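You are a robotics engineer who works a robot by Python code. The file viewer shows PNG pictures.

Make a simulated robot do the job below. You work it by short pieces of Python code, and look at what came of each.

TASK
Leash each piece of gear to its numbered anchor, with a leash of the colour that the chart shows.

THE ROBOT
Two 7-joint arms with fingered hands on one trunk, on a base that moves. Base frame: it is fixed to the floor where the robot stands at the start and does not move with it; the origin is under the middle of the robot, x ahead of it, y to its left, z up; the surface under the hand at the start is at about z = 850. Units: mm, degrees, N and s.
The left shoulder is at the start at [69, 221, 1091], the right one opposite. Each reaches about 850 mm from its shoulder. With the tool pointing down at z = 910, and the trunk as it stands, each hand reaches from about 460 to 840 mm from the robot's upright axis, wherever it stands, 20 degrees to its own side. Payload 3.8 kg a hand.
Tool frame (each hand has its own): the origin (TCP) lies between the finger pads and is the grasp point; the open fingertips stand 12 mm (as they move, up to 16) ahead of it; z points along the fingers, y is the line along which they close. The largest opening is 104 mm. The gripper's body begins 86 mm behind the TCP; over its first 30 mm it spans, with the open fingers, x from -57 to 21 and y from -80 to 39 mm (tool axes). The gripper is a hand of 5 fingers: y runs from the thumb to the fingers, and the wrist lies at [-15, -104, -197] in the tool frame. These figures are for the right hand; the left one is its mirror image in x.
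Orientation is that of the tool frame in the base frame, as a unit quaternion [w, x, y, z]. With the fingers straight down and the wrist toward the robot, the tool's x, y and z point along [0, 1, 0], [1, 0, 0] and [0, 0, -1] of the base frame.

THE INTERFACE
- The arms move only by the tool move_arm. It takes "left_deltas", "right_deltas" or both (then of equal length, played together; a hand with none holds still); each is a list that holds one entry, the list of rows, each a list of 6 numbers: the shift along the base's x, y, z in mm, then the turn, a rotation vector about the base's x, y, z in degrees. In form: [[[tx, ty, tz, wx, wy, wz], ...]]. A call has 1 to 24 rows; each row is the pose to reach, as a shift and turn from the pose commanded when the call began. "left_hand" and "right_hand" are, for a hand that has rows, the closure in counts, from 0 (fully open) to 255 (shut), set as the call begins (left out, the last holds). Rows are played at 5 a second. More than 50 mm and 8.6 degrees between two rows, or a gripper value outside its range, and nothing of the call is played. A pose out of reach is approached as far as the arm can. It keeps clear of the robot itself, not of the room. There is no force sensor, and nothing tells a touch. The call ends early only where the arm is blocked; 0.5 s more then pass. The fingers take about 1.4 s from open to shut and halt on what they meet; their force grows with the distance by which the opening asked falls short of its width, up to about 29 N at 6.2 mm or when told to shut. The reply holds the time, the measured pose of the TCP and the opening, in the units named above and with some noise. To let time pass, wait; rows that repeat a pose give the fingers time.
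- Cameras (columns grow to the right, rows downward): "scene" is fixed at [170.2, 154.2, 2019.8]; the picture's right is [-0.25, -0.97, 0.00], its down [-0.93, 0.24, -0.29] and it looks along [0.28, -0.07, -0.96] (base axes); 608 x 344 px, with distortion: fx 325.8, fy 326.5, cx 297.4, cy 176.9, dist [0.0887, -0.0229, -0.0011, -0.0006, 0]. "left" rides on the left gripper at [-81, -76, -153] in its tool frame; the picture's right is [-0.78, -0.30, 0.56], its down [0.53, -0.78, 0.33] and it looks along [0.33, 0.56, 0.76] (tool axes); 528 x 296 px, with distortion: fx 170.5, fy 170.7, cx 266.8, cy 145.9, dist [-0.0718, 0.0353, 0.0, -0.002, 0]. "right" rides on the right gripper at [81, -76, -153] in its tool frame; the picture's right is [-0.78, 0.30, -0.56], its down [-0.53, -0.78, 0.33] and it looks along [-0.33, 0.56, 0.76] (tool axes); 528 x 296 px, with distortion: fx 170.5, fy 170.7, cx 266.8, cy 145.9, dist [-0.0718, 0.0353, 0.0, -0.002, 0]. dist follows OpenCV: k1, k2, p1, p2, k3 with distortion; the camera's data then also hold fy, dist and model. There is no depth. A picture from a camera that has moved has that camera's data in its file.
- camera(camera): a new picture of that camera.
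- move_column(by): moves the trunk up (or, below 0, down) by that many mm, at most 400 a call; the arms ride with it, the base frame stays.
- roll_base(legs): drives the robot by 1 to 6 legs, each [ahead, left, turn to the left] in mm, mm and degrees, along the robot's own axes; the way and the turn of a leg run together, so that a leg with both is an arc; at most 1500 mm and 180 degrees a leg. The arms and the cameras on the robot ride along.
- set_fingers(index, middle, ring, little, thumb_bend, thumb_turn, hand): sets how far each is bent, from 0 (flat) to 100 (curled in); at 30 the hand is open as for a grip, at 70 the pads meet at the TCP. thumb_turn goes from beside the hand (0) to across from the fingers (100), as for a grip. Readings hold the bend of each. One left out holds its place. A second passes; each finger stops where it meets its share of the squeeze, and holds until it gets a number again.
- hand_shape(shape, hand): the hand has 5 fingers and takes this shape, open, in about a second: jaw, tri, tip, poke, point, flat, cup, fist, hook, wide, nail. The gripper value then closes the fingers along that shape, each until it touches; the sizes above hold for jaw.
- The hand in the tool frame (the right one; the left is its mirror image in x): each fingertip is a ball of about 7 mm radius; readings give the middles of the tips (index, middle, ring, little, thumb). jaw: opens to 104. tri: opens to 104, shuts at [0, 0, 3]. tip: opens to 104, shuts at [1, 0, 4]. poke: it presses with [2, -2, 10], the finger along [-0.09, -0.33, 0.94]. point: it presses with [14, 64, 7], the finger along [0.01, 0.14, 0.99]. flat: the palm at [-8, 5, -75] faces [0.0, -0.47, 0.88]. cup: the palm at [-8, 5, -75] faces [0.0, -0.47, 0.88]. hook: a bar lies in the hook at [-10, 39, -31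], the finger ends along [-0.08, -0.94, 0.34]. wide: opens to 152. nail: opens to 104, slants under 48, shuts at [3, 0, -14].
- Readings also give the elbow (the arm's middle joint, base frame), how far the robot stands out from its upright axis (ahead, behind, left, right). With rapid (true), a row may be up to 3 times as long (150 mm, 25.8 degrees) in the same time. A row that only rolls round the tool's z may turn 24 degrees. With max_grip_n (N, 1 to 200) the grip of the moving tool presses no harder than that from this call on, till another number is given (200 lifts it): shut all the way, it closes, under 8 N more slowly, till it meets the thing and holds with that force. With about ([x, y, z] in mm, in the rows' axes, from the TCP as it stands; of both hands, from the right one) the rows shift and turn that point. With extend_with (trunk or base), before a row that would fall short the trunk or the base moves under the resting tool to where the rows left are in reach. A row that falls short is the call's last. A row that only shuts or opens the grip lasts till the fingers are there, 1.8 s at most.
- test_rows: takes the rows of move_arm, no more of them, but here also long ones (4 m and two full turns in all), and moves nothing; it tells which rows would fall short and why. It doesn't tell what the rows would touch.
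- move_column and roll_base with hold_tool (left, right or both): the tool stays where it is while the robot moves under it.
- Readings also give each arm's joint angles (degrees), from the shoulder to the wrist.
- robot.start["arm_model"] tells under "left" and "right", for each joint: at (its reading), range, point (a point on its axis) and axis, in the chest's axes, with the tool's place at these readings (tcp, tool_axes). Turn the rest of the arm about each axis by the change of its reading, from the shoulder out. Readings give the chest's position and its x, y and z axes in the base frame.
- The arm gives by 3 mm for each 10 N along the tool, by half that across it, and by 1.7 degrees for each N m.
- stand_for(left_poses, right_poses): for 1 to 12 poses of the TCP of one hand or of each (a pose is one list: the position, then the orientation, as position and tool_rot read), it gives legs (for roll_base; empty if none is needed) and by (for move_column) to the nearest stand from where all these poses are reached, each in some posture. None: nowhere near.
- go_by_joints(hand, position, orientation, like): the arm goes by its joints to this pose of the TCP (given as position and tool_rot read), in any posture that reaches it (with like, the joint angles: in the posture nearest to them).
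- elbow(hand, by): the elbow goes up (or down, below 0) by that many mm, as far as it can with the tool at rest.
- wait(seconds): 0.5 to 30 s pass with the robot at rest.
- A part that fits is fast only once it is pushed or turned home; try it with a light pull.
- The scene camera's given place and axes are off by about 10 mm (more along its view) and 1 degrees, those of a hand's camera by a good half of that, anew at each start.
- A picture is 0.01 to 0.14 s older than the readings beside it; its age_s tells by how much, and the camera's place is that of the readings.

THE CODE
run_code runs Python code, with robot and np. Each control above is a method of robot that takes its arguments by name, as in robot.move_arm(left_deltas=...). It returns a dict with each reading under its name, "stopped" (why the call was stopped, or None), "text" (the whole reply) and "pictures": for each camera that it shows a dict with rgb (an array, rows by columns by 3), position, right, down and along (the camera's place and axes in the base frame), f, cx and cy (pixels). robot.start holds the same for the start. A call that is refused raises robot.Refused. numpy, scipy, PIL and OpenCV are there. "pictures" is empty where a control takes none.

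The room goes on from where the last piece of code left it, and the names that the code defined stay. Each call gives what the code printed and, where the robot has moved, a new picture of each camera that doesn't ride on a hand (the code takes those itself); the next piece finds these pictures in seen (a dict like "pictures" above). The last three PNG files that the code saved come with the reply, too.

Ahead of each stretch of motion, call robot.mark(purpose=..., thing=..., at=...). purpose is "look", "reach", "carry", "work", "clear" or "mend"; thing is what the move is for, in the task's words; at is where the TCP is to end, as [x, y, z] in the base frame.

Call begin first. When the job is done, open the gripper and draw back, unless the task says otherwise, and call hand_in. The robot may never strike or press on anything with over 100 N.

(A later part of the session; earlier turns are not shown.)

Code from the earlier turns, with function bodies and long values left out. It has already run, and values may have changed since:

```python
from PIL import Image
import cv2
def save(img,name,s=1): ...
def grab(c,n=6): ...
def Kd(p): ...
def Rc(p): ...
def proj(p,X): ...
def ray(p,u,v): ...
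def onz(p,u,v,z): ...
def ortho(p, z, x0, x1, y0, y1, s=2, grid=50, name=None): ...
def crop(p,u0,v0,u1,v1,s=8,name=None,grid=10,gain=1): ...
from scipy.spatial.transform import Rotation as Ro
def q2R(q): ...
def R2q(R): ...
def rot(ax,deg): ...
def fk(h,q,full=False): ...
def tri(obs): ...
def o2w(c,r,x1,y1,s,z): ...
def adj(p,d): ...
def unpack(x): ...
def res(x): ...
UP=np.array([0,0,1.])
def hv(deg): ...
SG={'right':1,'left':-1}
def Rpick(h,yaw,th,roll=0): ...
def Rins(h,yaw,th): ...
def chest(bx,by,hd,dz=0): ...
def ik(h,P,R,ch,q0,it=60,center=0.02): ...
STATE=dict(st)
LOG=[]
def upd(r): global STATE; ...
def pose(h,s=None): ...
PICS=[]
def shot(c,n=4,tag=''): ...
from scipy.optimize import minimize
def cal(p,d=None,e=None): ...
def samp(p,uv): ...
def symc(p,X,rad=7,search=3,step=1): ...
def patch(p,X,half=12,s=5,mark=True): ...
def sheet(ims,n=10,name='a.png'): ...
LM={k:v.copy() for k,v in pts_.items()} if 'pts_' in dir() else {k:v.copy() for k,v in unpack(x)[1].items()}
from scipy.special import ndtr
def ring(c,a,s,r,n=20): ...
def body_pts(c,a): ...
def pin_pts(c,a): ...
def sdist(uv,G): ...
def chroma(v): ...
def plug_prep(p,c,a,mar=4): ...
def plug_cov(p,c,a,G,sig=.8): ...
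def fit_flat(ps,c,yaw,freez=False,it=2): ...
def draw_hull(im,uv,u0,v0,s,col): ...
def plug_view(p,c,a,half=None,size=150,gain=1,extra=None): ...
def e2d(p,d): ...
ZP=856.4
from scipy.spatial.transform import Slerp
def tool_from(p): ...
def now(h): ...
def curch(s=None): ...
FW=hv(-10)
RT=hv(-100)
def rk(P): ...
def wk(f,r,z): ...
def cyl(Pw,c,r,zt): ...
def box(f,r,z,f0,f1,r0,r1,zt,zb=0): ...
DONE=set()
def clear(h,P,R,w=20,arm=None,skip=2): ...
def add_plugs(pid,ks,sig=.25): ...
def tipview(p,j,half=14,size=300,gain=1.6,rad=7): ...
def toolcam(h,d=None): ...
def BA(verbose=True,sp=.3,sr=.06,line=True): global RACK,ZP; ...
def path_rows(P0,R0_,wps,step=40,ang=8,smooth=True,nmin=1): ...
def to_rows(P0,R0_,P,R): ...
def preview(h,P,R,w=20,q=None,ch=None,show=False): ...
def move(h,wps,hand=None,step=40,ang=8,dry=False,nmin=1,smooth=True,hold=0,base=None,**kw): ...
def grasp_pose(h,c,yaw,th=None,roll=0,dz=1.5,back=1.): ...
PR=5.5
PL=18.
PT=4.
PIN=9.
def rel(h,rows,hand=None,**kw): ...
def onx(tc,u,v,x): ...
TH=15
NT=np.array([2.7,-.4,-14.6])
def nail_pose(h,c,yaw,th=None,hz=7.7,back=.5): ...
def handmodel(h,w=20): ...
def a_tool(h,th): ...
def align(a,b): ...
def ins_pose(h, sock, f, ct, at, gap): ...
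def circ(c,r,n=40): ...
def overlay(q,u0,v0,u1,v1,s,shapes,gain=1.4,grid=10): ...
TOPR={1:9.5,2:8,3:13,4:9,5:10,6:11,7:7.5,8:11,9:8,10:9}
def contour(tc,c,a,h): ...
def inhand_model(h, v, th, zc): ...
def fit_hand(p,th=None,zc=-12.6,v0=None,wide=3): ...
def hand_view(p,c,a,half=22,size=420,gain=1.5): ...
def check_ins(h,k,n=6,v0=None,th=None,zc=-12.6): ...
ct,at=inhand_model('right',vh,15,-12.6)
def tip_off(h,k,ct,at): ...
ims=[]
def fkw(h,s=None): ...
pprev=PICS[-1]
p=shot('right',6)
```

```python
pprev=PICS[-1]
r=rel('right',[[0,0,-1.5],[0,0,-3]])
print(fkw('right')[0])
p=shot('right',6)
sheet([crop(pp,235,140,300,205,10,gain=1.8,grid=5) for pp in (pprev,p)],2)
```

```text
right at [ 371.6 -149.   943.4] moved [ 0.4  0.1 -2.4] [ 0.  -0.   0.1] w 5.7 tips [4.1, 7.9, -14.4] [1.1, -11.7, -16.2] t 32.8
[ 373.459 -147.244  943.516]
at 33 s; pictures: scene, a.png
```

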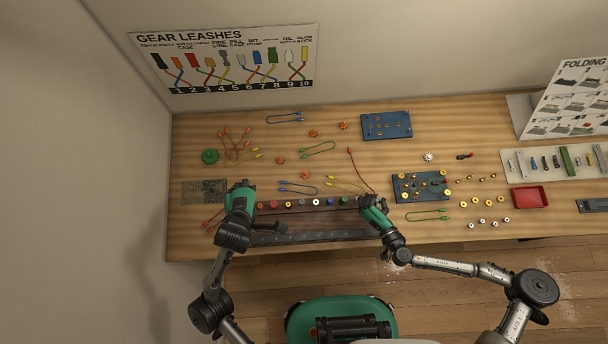

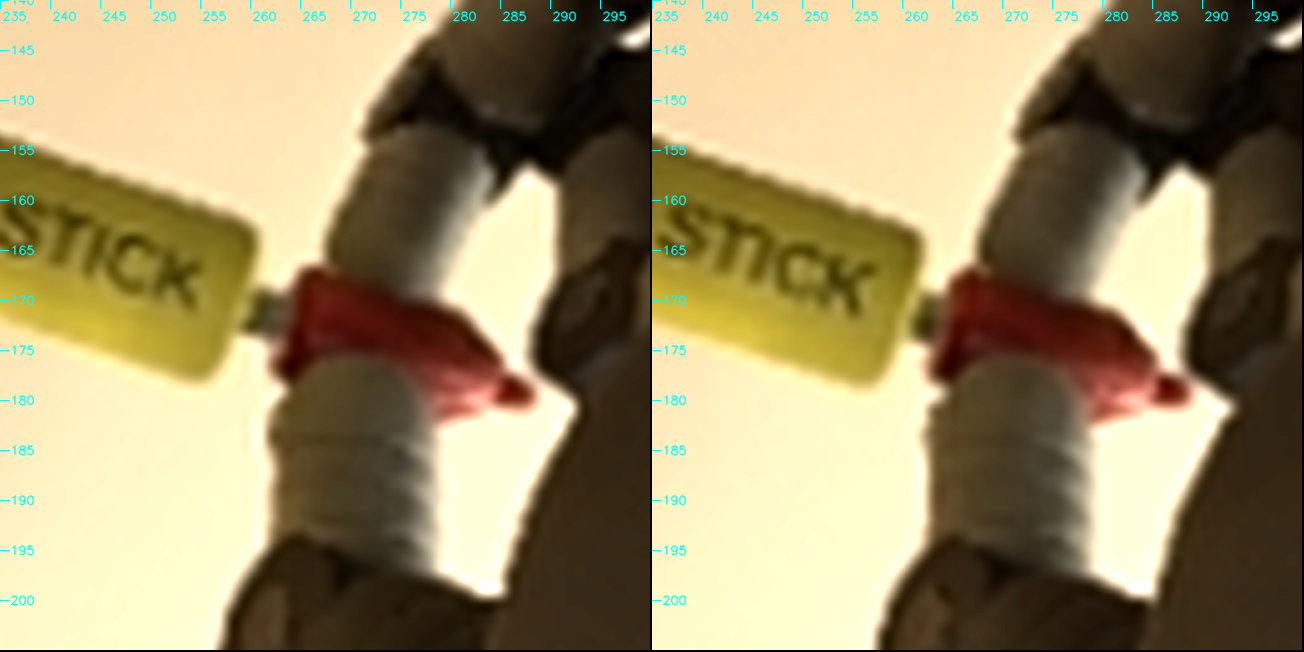

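```python
pprev=PICS[-1]
r=rel('right',[[0,0,-2],[0,0,-4]])
print(fkw('right')[0])
p=shot('right',6)
sheet([crop(pp,235,140,300,205,10,gain=1.8,grid=5) for pp in (pprev,p)],2)
```

```text
right at [ 373.  -149.1  938.6] moved [ 1.4 -0.1 -4.9] [ 0.   0.1 -0.1] w 6.0 tips [4.1, 9.6, -14.0] [1.1, -11.7, -16.2] t 33.7
[ 373.127 -147.61   938.104]
at 34 s; pictures: scene, a.png
```

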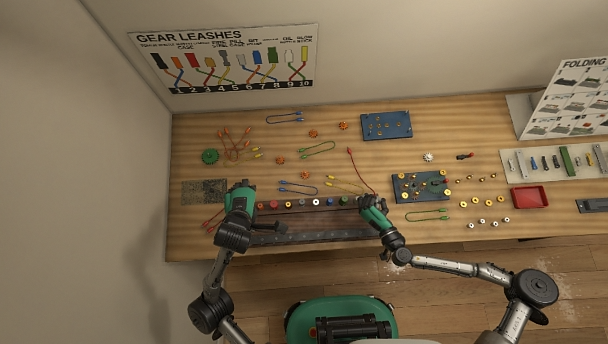

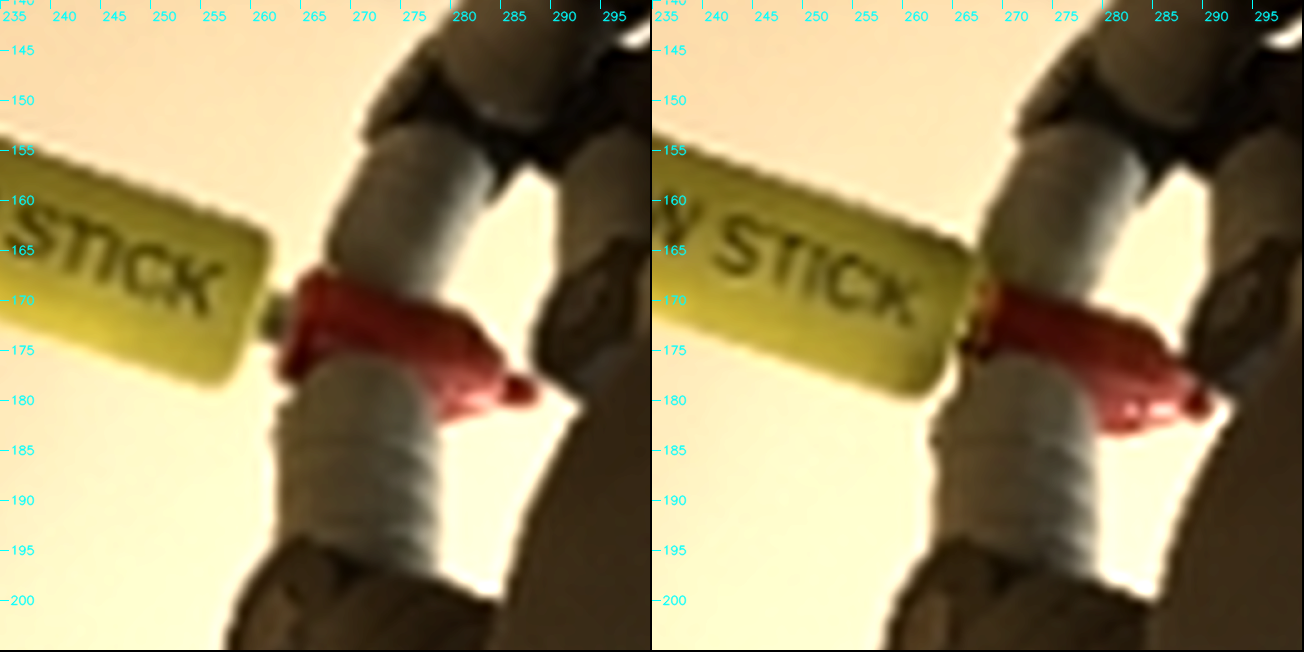

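```python
r=rel('right',[[0,0,3],[0,0,5.5]])
pprev=shot('right',4)
r=rel('right',[[0,0,0],[0,0,4],[0,0,8]],hand=212)
p=shot('right',6)
sheet([crop(pp,235,140,300,205,10,gain=1.8,grid=5) for pp in (pprev,p)],2)
```

```text
right at [ 372.1 -148.7  940. ] moved [-0.9  0.4  1.4] [-0.1  0.3 -0. ] w 5.5 tips [4.1, 9.6, -14.0] [3.0, -11.8, -15.9] t 34.5
right at [ 372.2 -149.9  947.5] moved [-0.  -1.1  7.7] [ 0.1 -0.1  0.1] w 17.9 tips [3.5, 16.0, -14.4] [3.4, -16.9, -15.4] t 36.8
at 37 s; pictures: scene, a.png
```

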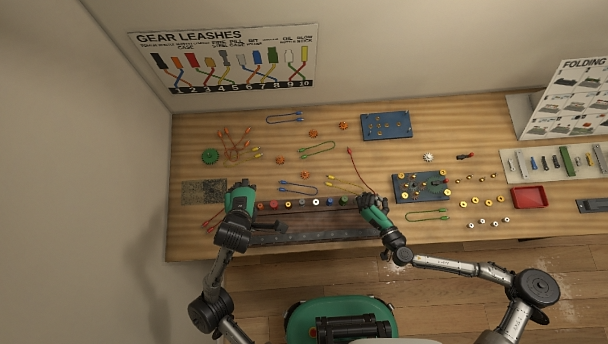

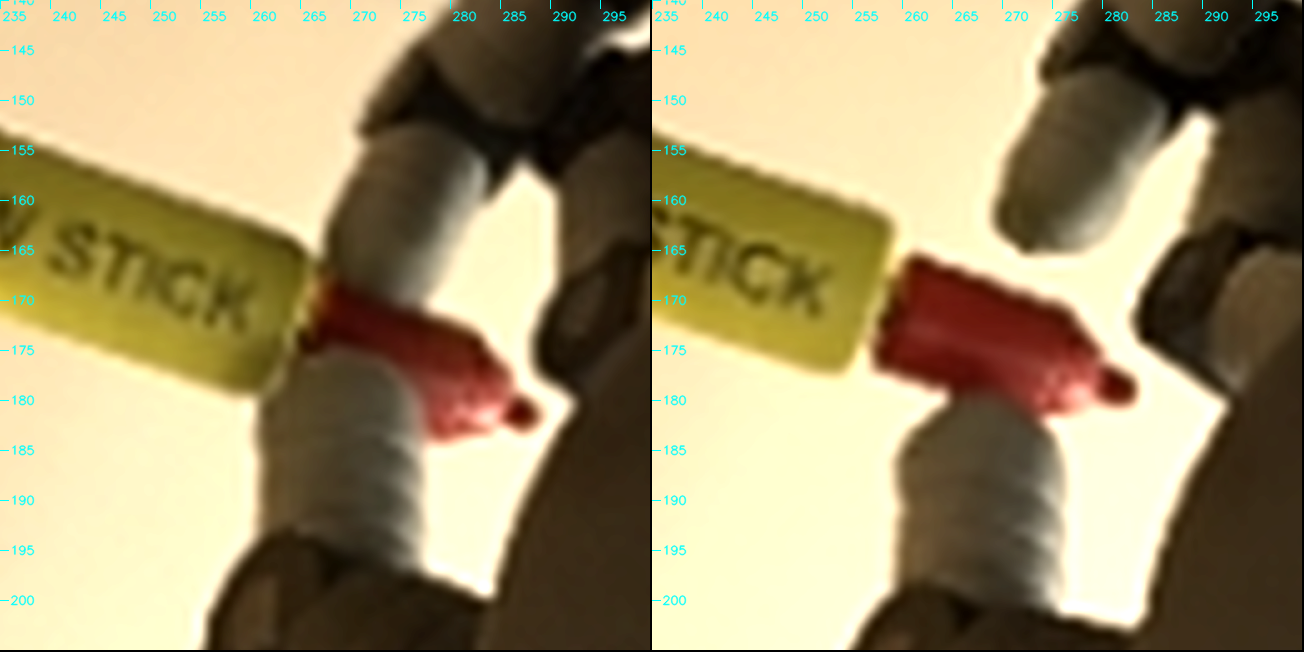

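```python
r=rel('right',[[0,0,0]],hand=255,max_grip_n=24)
pprev=shot('right',4)
r=rel('right',[[0,0,-3],[0,0,-6],[0,0,-9]])
p=shot('right',6)
sheet([crop(pp,235,140,300,205,10,gain=1.8,grid=5) for pp in (pprev,p)],2)
```

```text
right at [ 372.2 -150.   947.5] moved [ 0. -0.  0.] [-0.  0.  0.] w 6.6 tips [3.9, 9.0, -14.1] [3.4, -11.8, -16.0] t 38.1
right at [ 372.8 -150.3  943.8] moved [ 0.7 -0.3 -3.7] [-0.  -0.3 -0. ] w 6.2 tips [4.9, 8.7, -13.6] [0.9, -10.7, -16.0] t 39.1
at 39 s; pictures: scene, a.png
```

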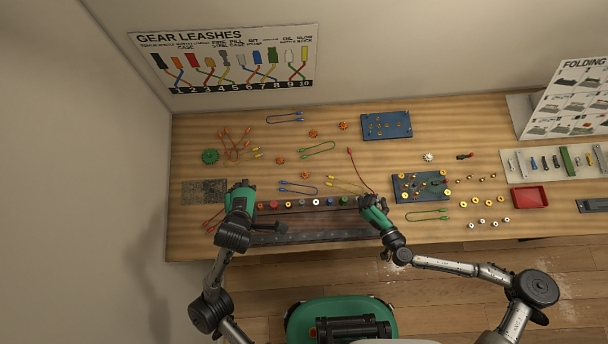

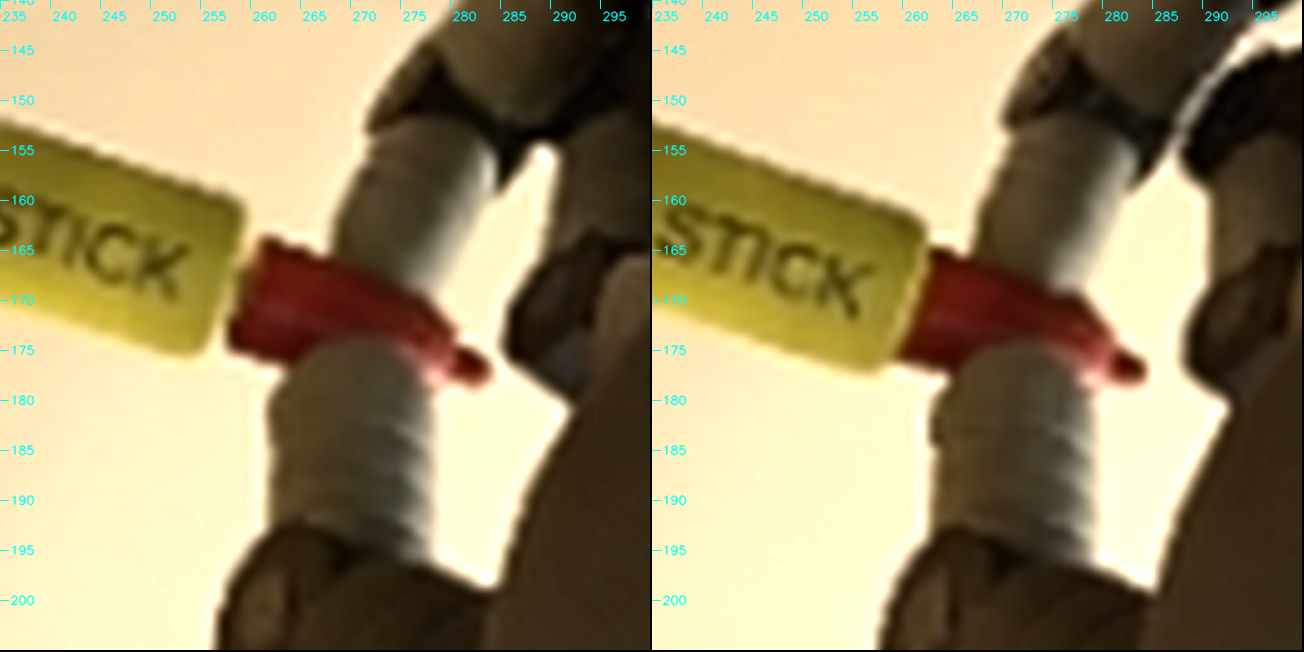

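```python
pprev=PICS[-1]
r=rel('right',[[0,0,4.5],[0,0,8.5]])
p=shot('right',6)
sheet([crop(pp,235,140,300,205,10,gain=1.8,grid=5) for pp in (pprev,p)],2)
S=shot('scene',8); ortho(cal(S),857,330,720,-300,100,2.5,name='b.png');
```

```text
right at [ 373.1 -150.6  947.2] moved [ 0.3 -0.3  3.4] [0.  0.2 0. ] w 5.7 tips [4.9, 8.7, -13.6] [2.2, -11.1, -15.9] t 40.0
at 40 s; pictures: scene, a.png, b.png
```

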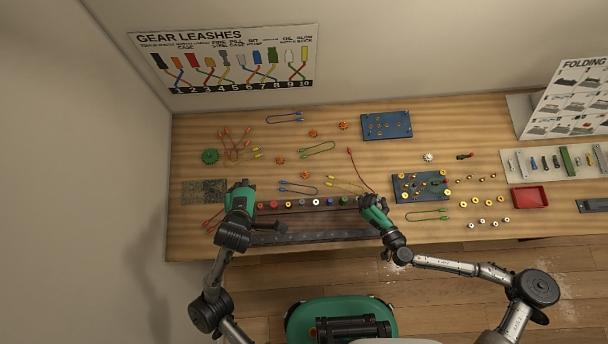

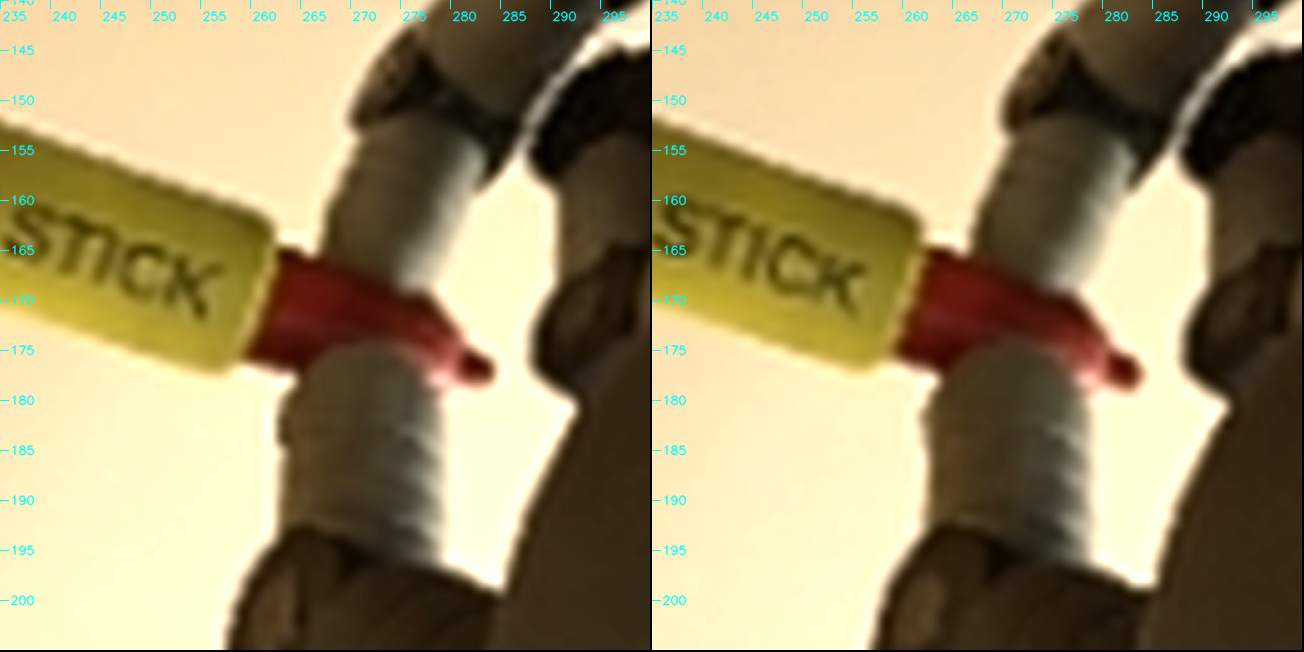

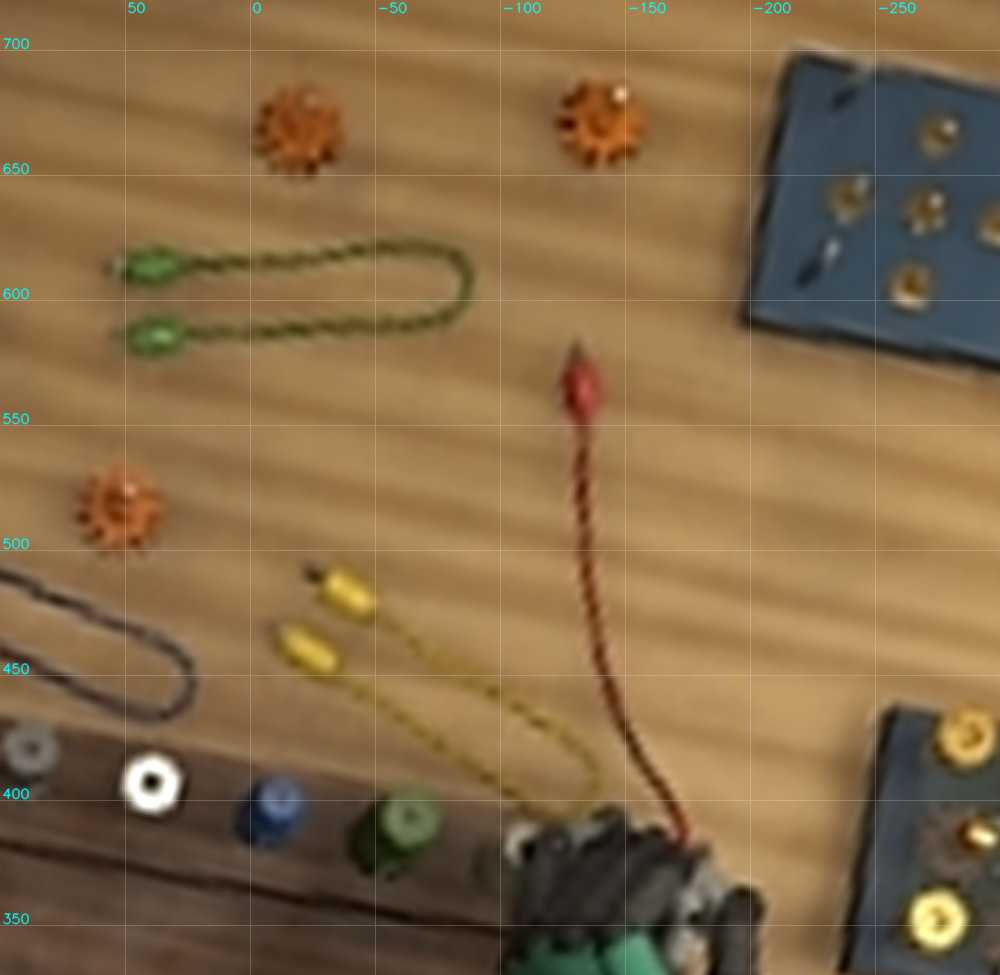

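```python
BA(sp=.8,sr=.1)
DONE.add('G10')
cB,yB,e=fit_flat([cal(S),cal(PICS[19])],np.array([565,-132,ZP]),3,it=3); print(cB,yB,e)
def nail_pose(h,c,yaw,th=None,hz=1.0,back=1.5):
    R=Rpick(h,yaw,TH if th is None else th); return np.r_[(c-hv(yaw)*back)[:2],ZP+hz]-R@(NT*[SG[h],1,1]),R
Pg,Rg=nail_pose('right',cB,yB)
ch=curch()
for dx,dy in ((0,0),(80,0),(100,0),(90,40),(120,0)):
    ch2=(ch[0]+FW*dx-RT*dy,ch[1]); q,e,pts=ik('right',Pg,Rg,ch2,[80,5,-55,50,5,-85,105]); print(dx,dy,q.round(0),round(e,1),clear('right',Pg+UP*1,Rg,22,pts))
for f in (-10,-24,-36):
    Pi,Ri=ins_pose('right',LM['A9'],f,ct,at,0); q,e,pts=ik('right',Pi,Ri,ch,[70,50,-80,135,0,-55,0]); print(f,q.round(0),round(e,1),pts[3].round(),clear('right',Pi,Ri,11,pts))
```

```text
scene [ 5.757  1.92  12.145 -0.219  0.894 -0.062] sd [3.38 3.03 1.86 0.15 0.17 0.1 ]
left [ 7.347  1.214 -7.062  0.181  0.009 -0.   ] sd [0.6  0.64 0.85 0.12 0.12 0.11]
right [ 1.485  1.781  4.574  0.236  0.144 -0.604] sd [0.45 0.48 0.65 0.1  0.09 0.1 ]
ZP 857.12 0.84 rack [438.325 280.027  10.401  47.852 109.771 882.522] [0.71 0.72 0.1  0.09 0.23 0.8 ]
rms {0: 0.21, 1: 0.12, 2: 0.17, 3: 0.15, 4: 0.13, 6: 0.16, 8: 0.1, 18: 0.29}
bad []
Gz [937.6, 917.9, 931.8, 908.0, 935.8, 914.2, 927.1, 937.2, 921.5, 933.9]
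EP max [0.364 0.631 0.68  0.032 0.072 0.095] tips [[-0.1, -0.0], [0.3, -0.2], [0.0, 0.2], [0.7, -0.2]]
[ 563.239 -132.743  857.122] 5.4350179440516335 0.13973307864661388
0 0 [ 89. -15. -53.  19.   7. -85. 111.] 41.4 [(1.3, 'table', 11), (39.5, 'plate', 5), (55.3, 'G8', 65)]
80 0 [  86.   -5.  -68.   44.   22. -100.  120.] 0.0 [(1.3, 'table', 11), (28.9, 'plugG10', 62), (39.5, 'plate', 5)]
100 0 [  83.   -1.  -67.   54.   21. -105.  122.] 0.0 [(1.3, 'table', 11), (18.4, 'plugG10', 62), (39.5, 'plate', 5)]
90 40 [  81.    4.  -63.   58.   18. -104.  118.] 0.0 [(1.3, 'table', 11), (15.5, 'plugG10', 62), (39.5, 'plate', 5)]
120 0 [  81.    1.  -66.   62.   21. -109.  123.] 0.0 [(1.3, 'table', 11), (11.5, 'plugG10', 62), (39.5, 'plate', 5)]
-10 [ 51.  58. -72. 139. -19. -39.  -2.] 0.0 [ -82. -443.  958.] [(0.7, 'rail', 11), (32.1, 'table', 11), (84.6, 'shelf', 11)]
-24 [ 47.  47. -71. 139. -25. -60.  -5.] 0.0 [ -63. -407.  915.] [(0.7, 'rail', 11), (32.1, 'table', 11), (82.8, 'shelf', 0)]
-36 [ 38.  34. -67. 136. -34. -73. -11.] 0.0 [ -64. -355.  865.] [(2.1, 'rail', 10), (32.1, 'table', 11), (76.8, 'shelf', 23)]
at 40 s; pictures: none, as the robot has not moved
```

```python
def slerp(Ra,Rb,t): return Slerp([0,1],Ro.from_matrix([Ra,Rb]))(t).as_matrix()
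P_,R_=now('right'); f_=hv(-30)
Pe=Pg-FW*80+UP*105
wps=[(P_-f_*14+UP*12,R_),(P_-f_*18+UP*50,slerp(R_,Rg,.08)),(P_*.55+Pe*.45+UP*45,slerp(R_,Rg,.55)),(Pe,Rg)]
Pp,Rp=move('right',wps,dry=1)
robot.mark(purpose='clear',thing='red leash',at=wps[1][0].round(0).tolist())
r=rel('right',[[0,0,-2]],hand=200)
robot.mark(purpose='reach',thing='red leash, free plug',at=Pg.round(0).tolist())
r=move('right',wps)
r=upd(robot.roll_base(legs=[[80,0,0]])); print(r['robot x, y, heading'],now('right')[0])
r=move('right',[(Pg+UP*22,Rg)],step=25)
p=shot('right',6); save(p['rgb'],'a.png',2)
c,yw,e=fit_flat([cal(p)],cB,yB,it=3); print(c,yw,e)
sheet([plug_view(cal(p),c,hv(yw),half=35,size=500,gain=1.4)],1,'b.png')
```

```text
20 rows (((7.9, 'plugG10', 11), 6), np.float64(0.0), array([  87.,  -12.,  -42.,   45.,   -2., -110.,  105.]))
right at [ 371.8 -150.4  945.9] moved [-1.3  0.1 -1.3] [-0.   0.1  0. ] w 11.1 tips [5.1, 11.7, -14.5] [2.8, -13.9, -15.3] t 40.8
right at [ 482.9 -117.3  948.3] err [-1.3  2.  -0. ] [ 0.2  0.2 -0.1] w 22.9 q [92, -8, -54, 44, 14, -109, 110] t 45.4
["right joints allow a turn about the tool's z of: [10.0, -180.0]"]
[-107.8, 26.9, -9.8] [ 565.878 -131.746  947.882]
right at [ 560.1 -132.9  865.7] err [-2.8  0.3  0.4] [-0.2 -0.3  0.1] w 22.9 q [89, -3, -71, 47, 27, -102, 121] t 48.5
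["right joints allow a turn about the tool's z of: [10.0, -180.0]"]
[ 564.804 -132.786  857.122] 11.582459585576 0.2827724677426303
at 49 s; pictures: scene, a.png, b.png
```

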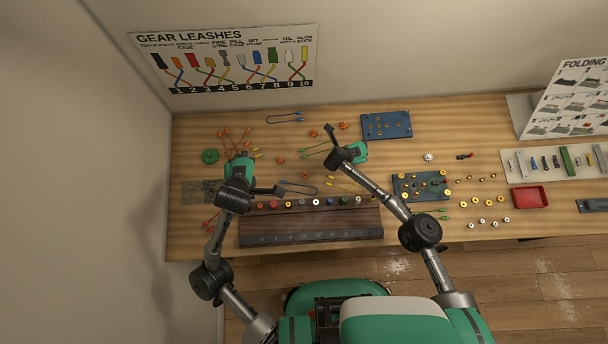

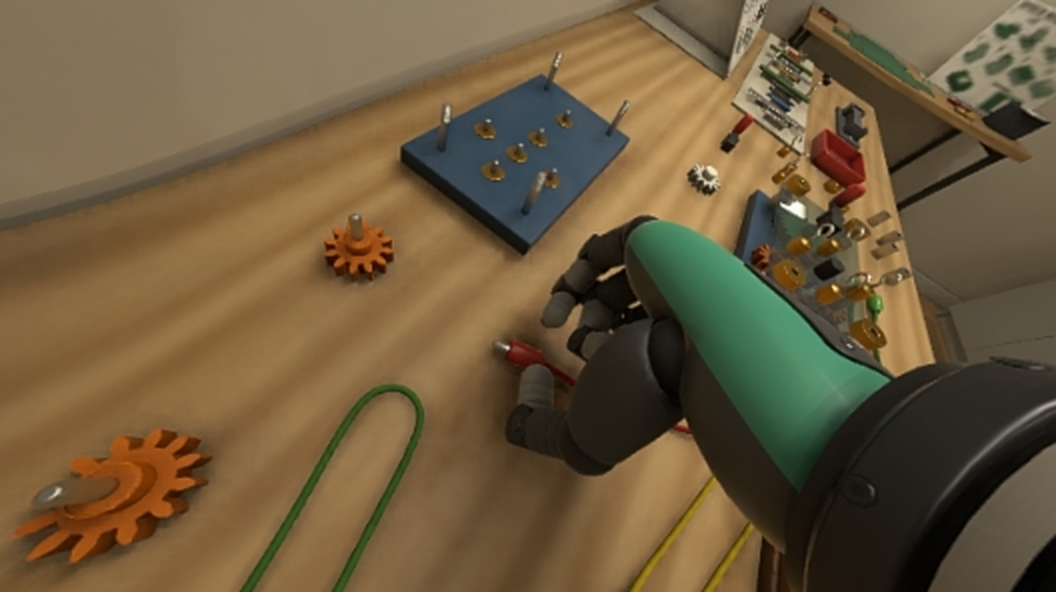

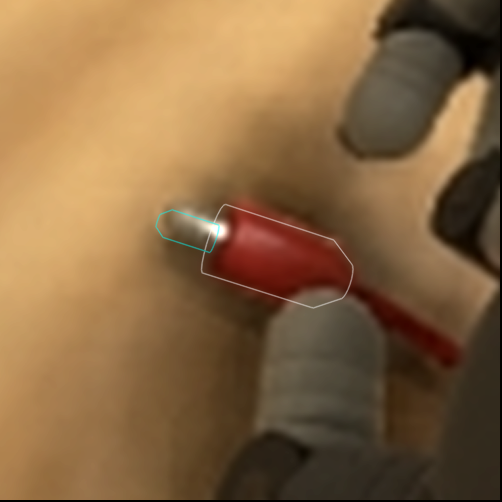

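```python
for pp in PICS:
    if pp['cam']=='right' and pp['id'] in (2,4,6,8,9,12,15,17,18,20,21,24,28,30,33,p['id']):
        s_=pp['state']; a=tool_from(pp)[0]; b=fkw('right',s_)[0]; print(pp['id'],(a-b).round(1),(np.array(s_['right_position'])-b).round(1))
def fit_lie(p,c0,yaw0,wide=3,z=None):
    q=cal(p); z=ZP if z is None else z
    im=dict(p); im.pop('fl',None); im['fl']=np.sqrt(p['rgb'].astype(np.float32))*16
    def mod(v): return np.array([v[0],v[1],z]),hv(v[2])
    v0=np.r_[c0[:2],yaw0]; c,a=mod(v0); uv=proj(q,body_pts(c,a)); lo=np.maximum(uv.min(0)-9,0).astype(int); hi=np.minimum(uv.max(0)+9,np.array(p['rgb'].shape[1::-1])-1).astype(int)
    G=np.stack(np.meshgrid(np.arange(lo[0],hi[0]+1),np.arange(lo[1],hi[1]+1)),-1).reshape(-1,2)
    ch=chroma(p['rgb'][G[:,1],G[:,0]]); d=sdist(uv,G); bg=np.median(ch[d>3],0)
    ins=ch[d<1]; far=np.minimum(np.linalg.norm(ins-bg,axis=1),np.linalg.norm(ins-[.38,.34,.28],axis=1)); fg=np.median(ins[far>np.percentile(far,65)],0)
    al=np.exp(-(np.linalg.norm(ch-fg,axis=1)/(.6*np.linalg.norm(fg-bg)))**2)
    sc=200/max((d<0).sum(),20)
    def c1(v):
        c,a=mod(v); return -sc*(ndtr(-sdist(proj(q,body_pts(c,a)),G)/.7)*(al-.25)).sum()
    g=np.arange(-wide,wide+.1,1.5); best=min((c1(v0+[i,j,0]),i,j) for i in g for j in g); v1=v0+[best[1],best[2],0]
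    def cont(c,a):
        los=c-q['position']; los/=np.linalg.norm(los); l=np.cross(los,a); l/=np.linalg.norm(l); m=np.cross(a,l); m*=-np.sign(m@los)
        W=[];N=[]
        def add(s,r,ns,nr,dm=0): W.append(c+a*s+l*r+m*dm); N.append(a*ns+l*nr)
        sg=1 if los@a<0 else -1
        for r in (3.3,4,4.7,-3.3,-4,-4.7): add(PL/2,r,1,0,np.sqrt(PR**2-r*r)*(1 if sg>0 else .8))
        for s in np.linspace(-8,8,8): add(s,PR,0,1); add(s,-PR,0,-1)
        for t in (.3,.6): add(-PL/2-PT*t,PR-(PR-2.8)*t,-.55,.83); add(-PL/2-PT*t,-(PR-(PR-2.8)*t),-.55,-.83)
        W=np.array(W);N=np.array(N); uv=proj(q,W); n=proj(q,W+.5*N)-uv
        return uv,n/np.linalg.norm(n,axis=1)[:,None]
    def c2(v,e=.8):
        uv,n=cont(*mod(v)); g=np.linalg.norm(samp(im,uv+e*n)-samp(im,uv-e*n),axis=1)
        return -np.tanh(g/60).sum()+c1(v)*.12+((v[2]-yaw0)/12)**2
    S_=[minimize(c2,v1+d,method='Nelder-Mead',options=dict(xatol=.03,fatol=1e-3,initial_simplex=v1+d+np.vstack([np.zeros(3),np.diag([.8,.8,4])]))) for d in ([0,0,0],[0,0,8],[0,0,-8])]
    s=min(S_,key=lambda s:s.fun); return mod(s.x)[0],s.x[2]
c,yw=fit_lie(p,cB,yB); print(c,yw)
sheet([plug_view(cal(p),c,hv(yw),half=25,size=400,gain=1.4)],1,'b.png')
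```

```text
2 [ 0.3 -0.5  1.3] [0.7 0.9 0.8]
4 [-0.7 -1.4  1. ] [-0.3 -1.2 -0.6]
6 [-1.6 -1.7  0.2] [-0.4 -1.5 -0.1]
8 [-1.5 -1.2  1.3] [-0.2 -0.2  1.4]
9 [-1.4 -1.2 -0. ] [-0.1 -0.5  0.1]
12 [-0.1 -1.   0.3] [ 1.5 -1.4 -1.5]
15 [ 0.  -1.4 -0.2] [ 1.  -1.2 -1.3]
17 [-0.2 -0.3 -1.3] [ 1.9 -0.8 -0.8]
18 [-1.  -0.3  0.9] [-0.4 -0.7 -0.2]
20 [-0.7 -1.   1.2] [-0.3 -0.3  0.6]
21 [-2.1 -2.5 -0.1] [ 1.2 -0.6 -1.4]
24 [-1.9 -1.8 -0.1] [ 0.1 -0.6 -0.6]
28 [-1.7 -1.4  0.6] [-1.5 -0.8 -0.3]
30 [ 0.9 -1.4  0.8] [ 1.5 -0.6 -0.3]
32 [-1.1  0.8  1.4] [-0.4  1.6  1.5]
[ 564.77  -132.978  857.122] 12.050306613481194
at 49 s; pictures: b.png
```

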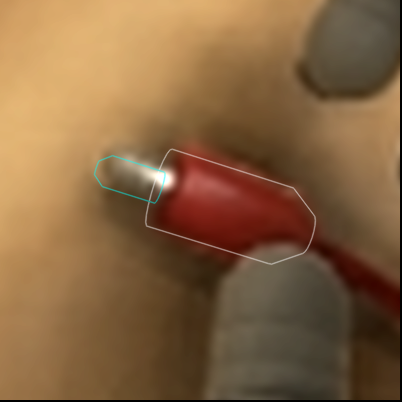

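```python
q=cal(p); pc=dict(q); ch_=chroma(p['rgb']); pc['rgb']=np.clip((ch_-.15)*600,0,255).astype(np.uint8)
sheet([plug_view(q,c,hv(yw),half=18,size=400,gain=2.6),plug_view(pc,c,hv(yw),half=18,size=400),plug_view(q,c-hv(yw)*1.2+hv(yw-90)*.6,hv(6),half=18,size=400,gain=2.6)],3,'b.png')
```

```text
at 49 s; pictures: b.png
```

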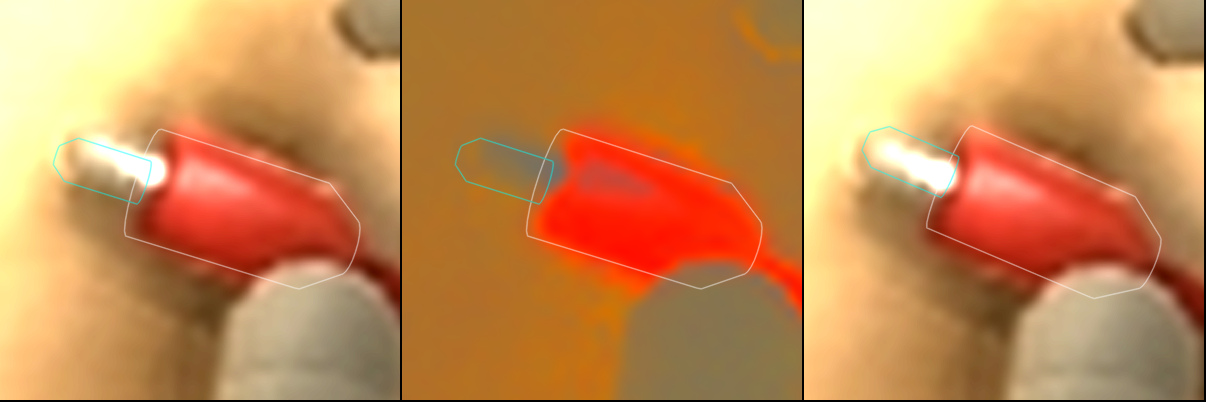

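```python
c=c-hv(yw)*1.2+hv(yw-90)*.6; yw=6
def pick(h,c,yw,p,back=2.5,pre=.8,lift=True):
    Pg,Rg=nail_pose(h,c,yw,hz=1.0-pre,back=back); P_,R_=tool_from(p)
    P_=P_.copy(); P_[2]=np.mean([P_[2],p['state'][h+'_position'][2],fkw(h,p['state'])[0][2]+.3])
    r=move(h,[(Pg+UP*np.clip((P_[2]-Pg[2])*.5,3,12),Rg),(Pg+UP*3,Rg),(Pg,Rg)],step=6,ang=4,base=(P_,R_),smooth=False)
    r=rel(h,[[0,0,0]],hand=255,max_grip_n=5)
    pa=shot(h,3)
    return pa
pA=pick('right',c,yw,p)
robot.mark(purpose='carry',thing='red leash to anchor 9',at=LM['A9'].round(0).tolist())
r=rel('right',[[0,0,z] for z in (6,14,22,32,45)])
p=shot('right',4)
sheet([crop(pp,240,140,305,205,8,gain=1.6,grid=0) for pp in (pA,p)],2)
```

```text
right at [ 562.9 -134.9  844.5] err [ 0.5 -0.6  2. ] [-0.   0.3 -0.4] w 22.9 q [91, -4, -80, 44, 36, -98, 124] t 49.8
["right joints allow a turn about the tool's z of: [10.0, -110.0]"]
right at [ 563.  -134.8  844.6] moved [0.  0.1 0. ] [ 0.1  0.  -0. ] w 10.9 tips [4.4, 10.2, -12.7] [2.6, -15.3, -15.1] t 50.6
right at [ 563.9 -134.7  887.4] moved [ 0.9  0.2 42.8] [-0.1  0.  -0. ] w 7.3 tips [3.6, 8.9, -14.6] [3.2, -13.2, -15.2] t 52.0
at 52 s; pictures: scene, a.png
```

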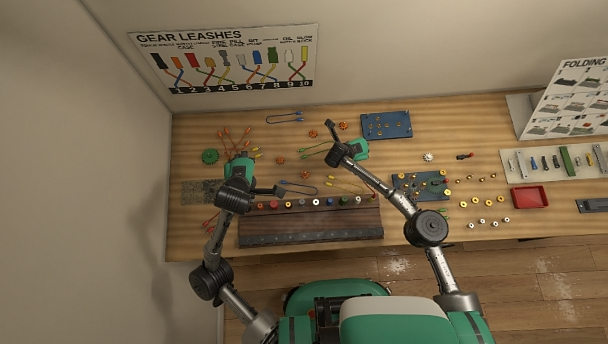

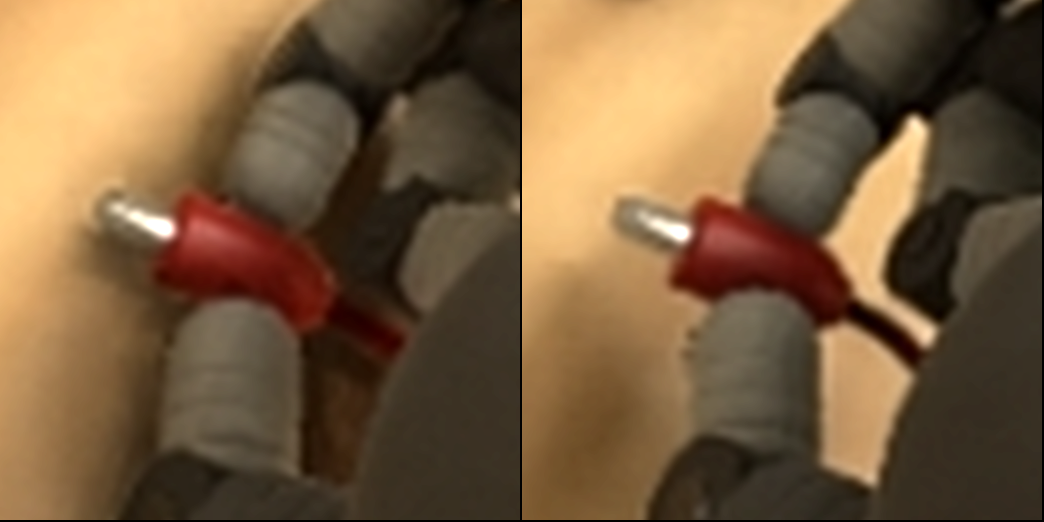

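```python
ct,at=np.array([5.,-1.5,-12.6]),a_tool('right',15)
Ph,Rh=ins_pose('right',LM['A9'],-24,ct,at,PIN+45)
P_,R_=now('right')
Pe=Ph+FW*80+UP*100
wps=[(np.array([505,-138,990]),slerp(R_,Rh,.22)),(np.array([390,-135,1065]),slerp(R_,Rh,.72)),(Pe,Rh)]
move('right',wps,dry=1)
r=move('right',wps,max_grip_n=9)
r=upd(robot.roll_base(legs=[[-80,0,0]])); print(r['robot x, y, heading'],now('right')[0])
p1=shot('right',4)
r=move('right',[(Ph,Rh)],step=30)
p=shot('right',6); save(p['rgb'],'a.png',2.5)
ct,at,vh=fit_hand(p); print(ct,at,vh); c_,a_,v_=fit_hand(p1); print(v_)
sheet([hand_view(p1,c_,a_),hand_view(p,ct,at)],2,'b.png')
```

```text
20 rows (((59.8, 'plugG10', 11), 10), np.float64(18.6), array([100.,  48., -83., 144.,  17., -75.,   1.]))
right at [ 361.7 -103.6 1050.8] err [ 8.7 -8.9  3.7] [ 6.9 -0.7 -7.3] w 7.2 q [142, 39, -118, 144, 23, -73, 38] t 56.3
['right hand out of reach, approached as far as the arm can: row 19 (row 19: joint 4 at its end (1 is at the shoulder); short by 3.0 mm and 2.0 degrees)', "right joints allow a turn about the tool's z of: [0.0, -190.0]"]
[-192.2, 35.8, -9.9] [ 284.914  -89.456 1051.113]
right at [ 283.4  -88.2 1035.6] err [ 9.3 -7.4 88.5] [ 5.8 -0.5 -6.4] w 7.2 q [140, 38, -120, 144, 19, -73, 39] t 59.3
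['right hand out of reach, approached as far as the arm can: row 1 (row 1: joint 4 at its end (1 is at the shoulder); short by 9.0 mm and 1.0 degrees)', "right joints allow a turn about the tool's z of: [0.0, -180.0]"]
[  5.26   -1.861 -12.6  ] [ 0.962 -0.084  0.258] [ 5.26  -1.861 -4.844]
[ 5.625 -1.262 -2.839]
at 60 s; pictures: scene, a.png, b.png
```

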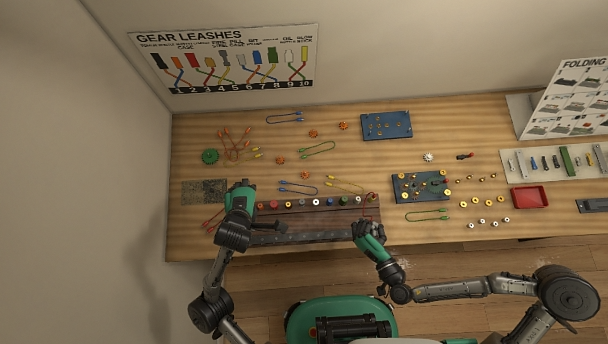

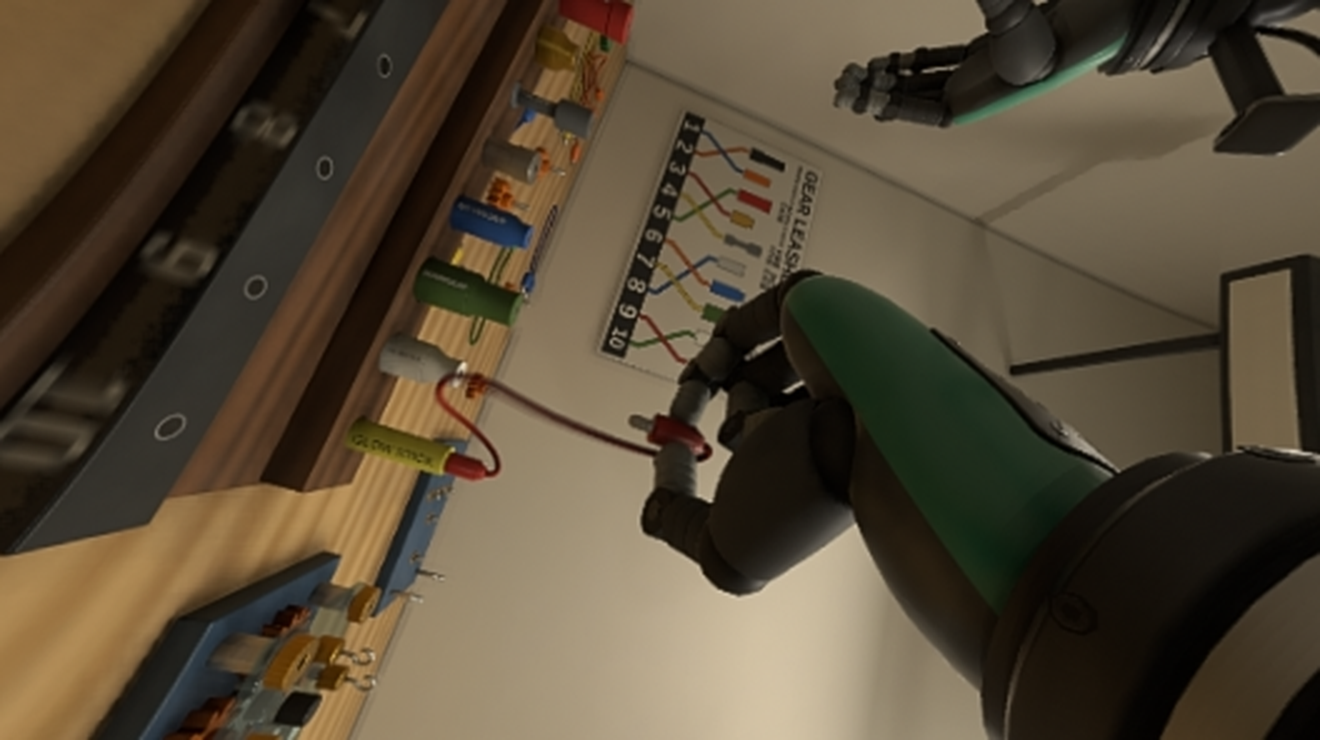

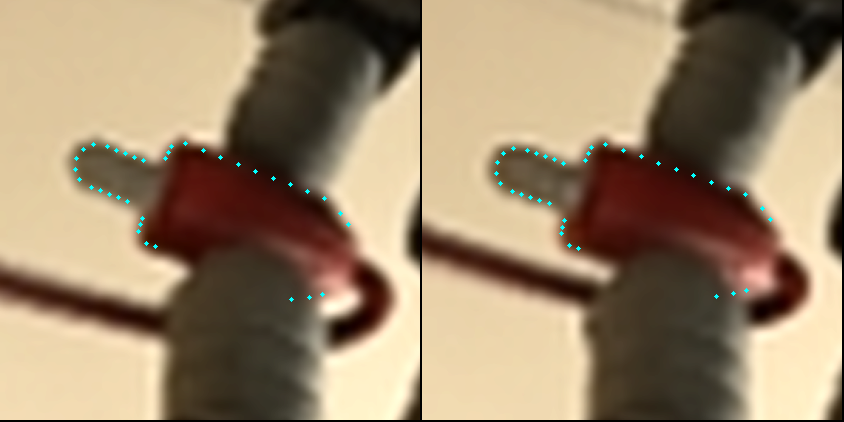

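```python
def safe(h,wps,minc=3,w=20,ch=None,**kw):
    P0,R0_=now(h); P,R=path_rows(P0,R0_,wps,kw.get('step',40),kw.get('ang',8)); (c,i),e,q=preview(h,P,R,w=w,ch=ch)
    print('preview',len(P),c,i,e,q)
    assert e<1.5 and c[0]>minc and len(P)<=24,'preview failed'
    return move(h,wps,**kw)
robot.mark(purpose='carry',thing='red leash to anchor 9',at=Ph.round(0).tolist())
r=upd(robot.roll_base(legs=[[-35,0,0]])); print(r['robot x, y, heading'],now('right')[0])
Ph,Rh=ins_pose('right',LM['A9'],-24,ct,at,PIN+42)
r=safe('right',[(Ph+UP*20,Rh),(Ph,Rh)],step=30)
p=shot('right',6); q=cal(p)
Image.fromarray(overlay(q,0,0,330,296,4,[(circ(LM['A%d'%i],3.5),(0,255,255)) for i in range(6,11)]+[(circ(LM['G%d'%i],TOPR[i]),(0,255,255)) for i in range(5,11)],grid=0)).save('a.png')
```

```text
[-224.3, 44.8, -9.7] [ 251.364  -81.265 1033.279]
preview 4 (51.8, 'rail', 11) 3 0.0 [ 77.  49. -86. 138. -11. -64.   7.]
right at [272.4 -81.7 945. ] err [-1.9 -1.1  0.5] [ 0.1 -0.1  0.2] w 6.6 q [122, 39, -128, 138, -9, -69, 40] t 62.7
["right joints allow a turn about the tool's z of: [180.0, -140.0]"]
at 63 s; pictures: scene, a.png
```

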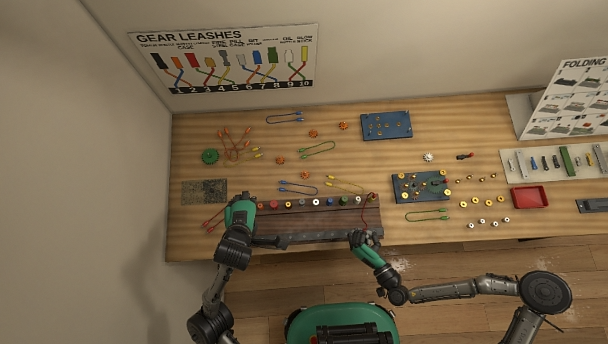

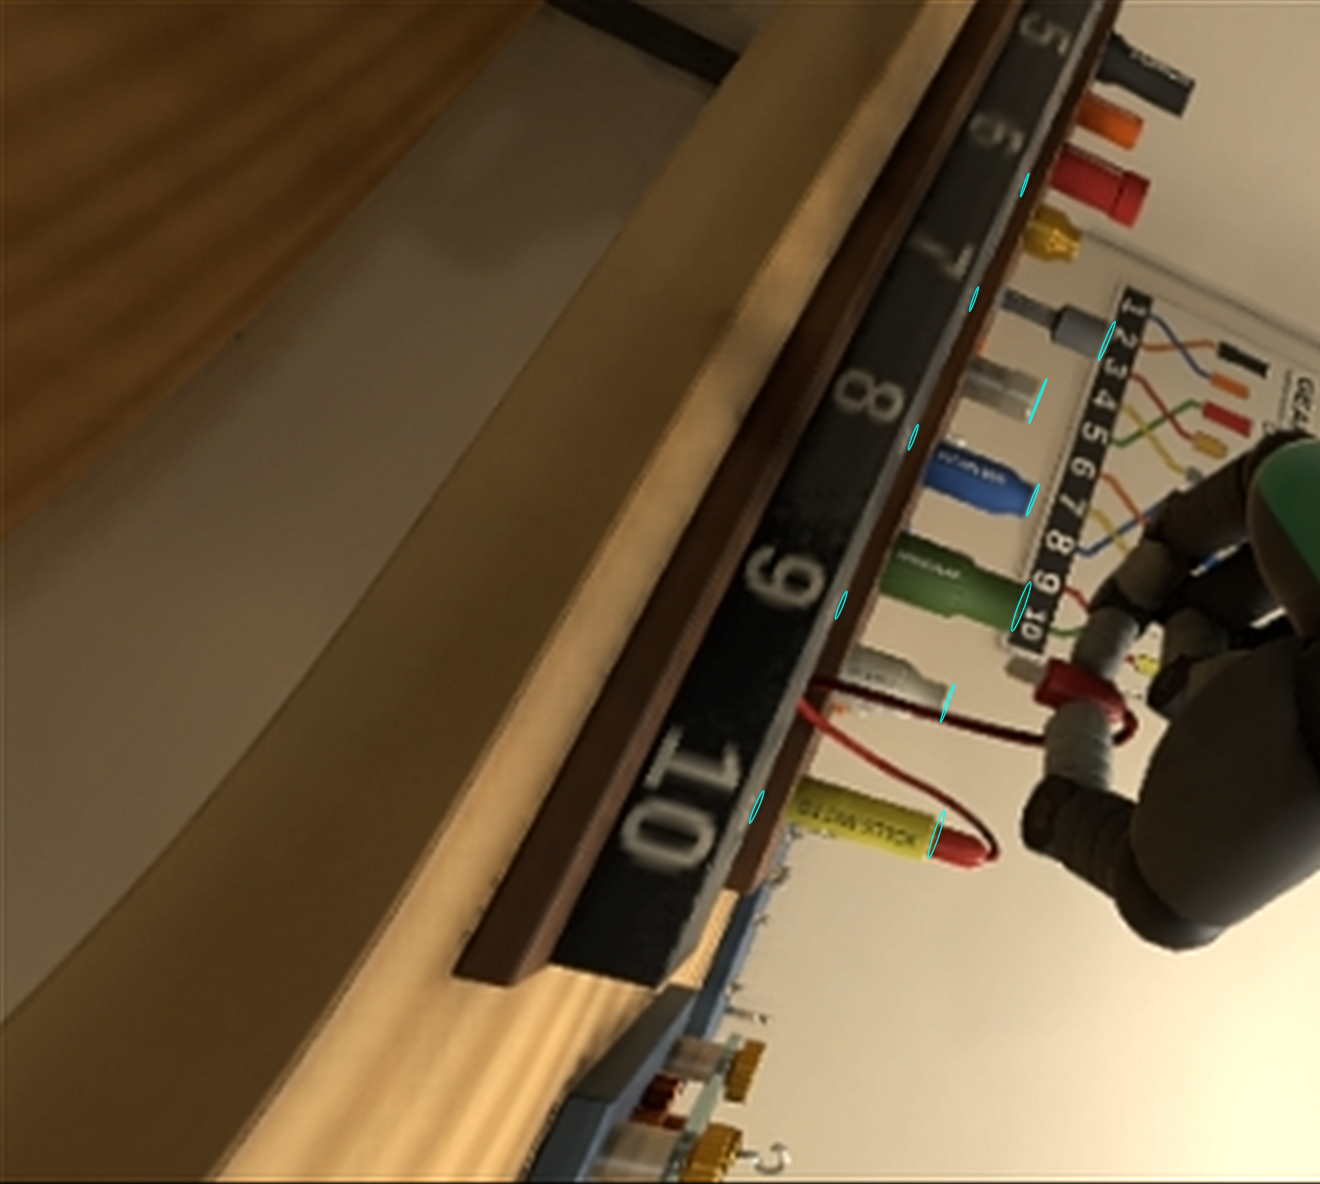

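```python
pH2=p; pHi=p1; pMid=PICS[p1['id']+1]
def vpatch(q,X,w,z0,z1,s=4,n=None):
    if n is None:
        n=X-q['position']; n[2]=0; n/=np.linalg.norm(n)
    l=np.cross(n,UP)
    xs=(np.arange(int(2*w*s))+.5)/s-w; zs=z1-(np.arange(int((z1-z0)*s))+.5)/s
    W=X+xs[None,:,None]*l+zs[:,None,None]*UP
    uv=proj(q,W).astype(np.float32); return cv2.remap(q['rgb'],uv[...,0],uv[...,1],cv2.INTER_CUBIC)
ims=[]
for pp in (pH2,pMid):
    for i in range(1,11):
        im=np.clip(vpatch(cal(pp),LM['G%d'%i],20,-50,12).astype(float)*1.4,0,255).astype(np.uint8)
        for xx in (-10,0,10): cv2.line(im,(80+xx*4,0),(80+xx*4,20),(0,255,255),1)
        for zz in (0,10,20,30,40): cv2.line(im,(0,48+zz*4),(10,48+zz*4),(0,255,255),1)
        ims.append(im)
sheet(ims,10,'a.png')
ang=RACK[2]; FW=hv(-ang); RT=hv(-90-ang)
ims=[]
for pp in (pH2,pMid):
    ims.append(np.clip(vpatch(cal(pp),wk(-110-13,6.5*47.85,882.5),170,-35,5,4.5,FW).astype(float)*1.6,0,255).astype(np.uint8))
sheet(ims,1,'b.png')
```

```text
at 63 s; pictures: a.png, b.png
```

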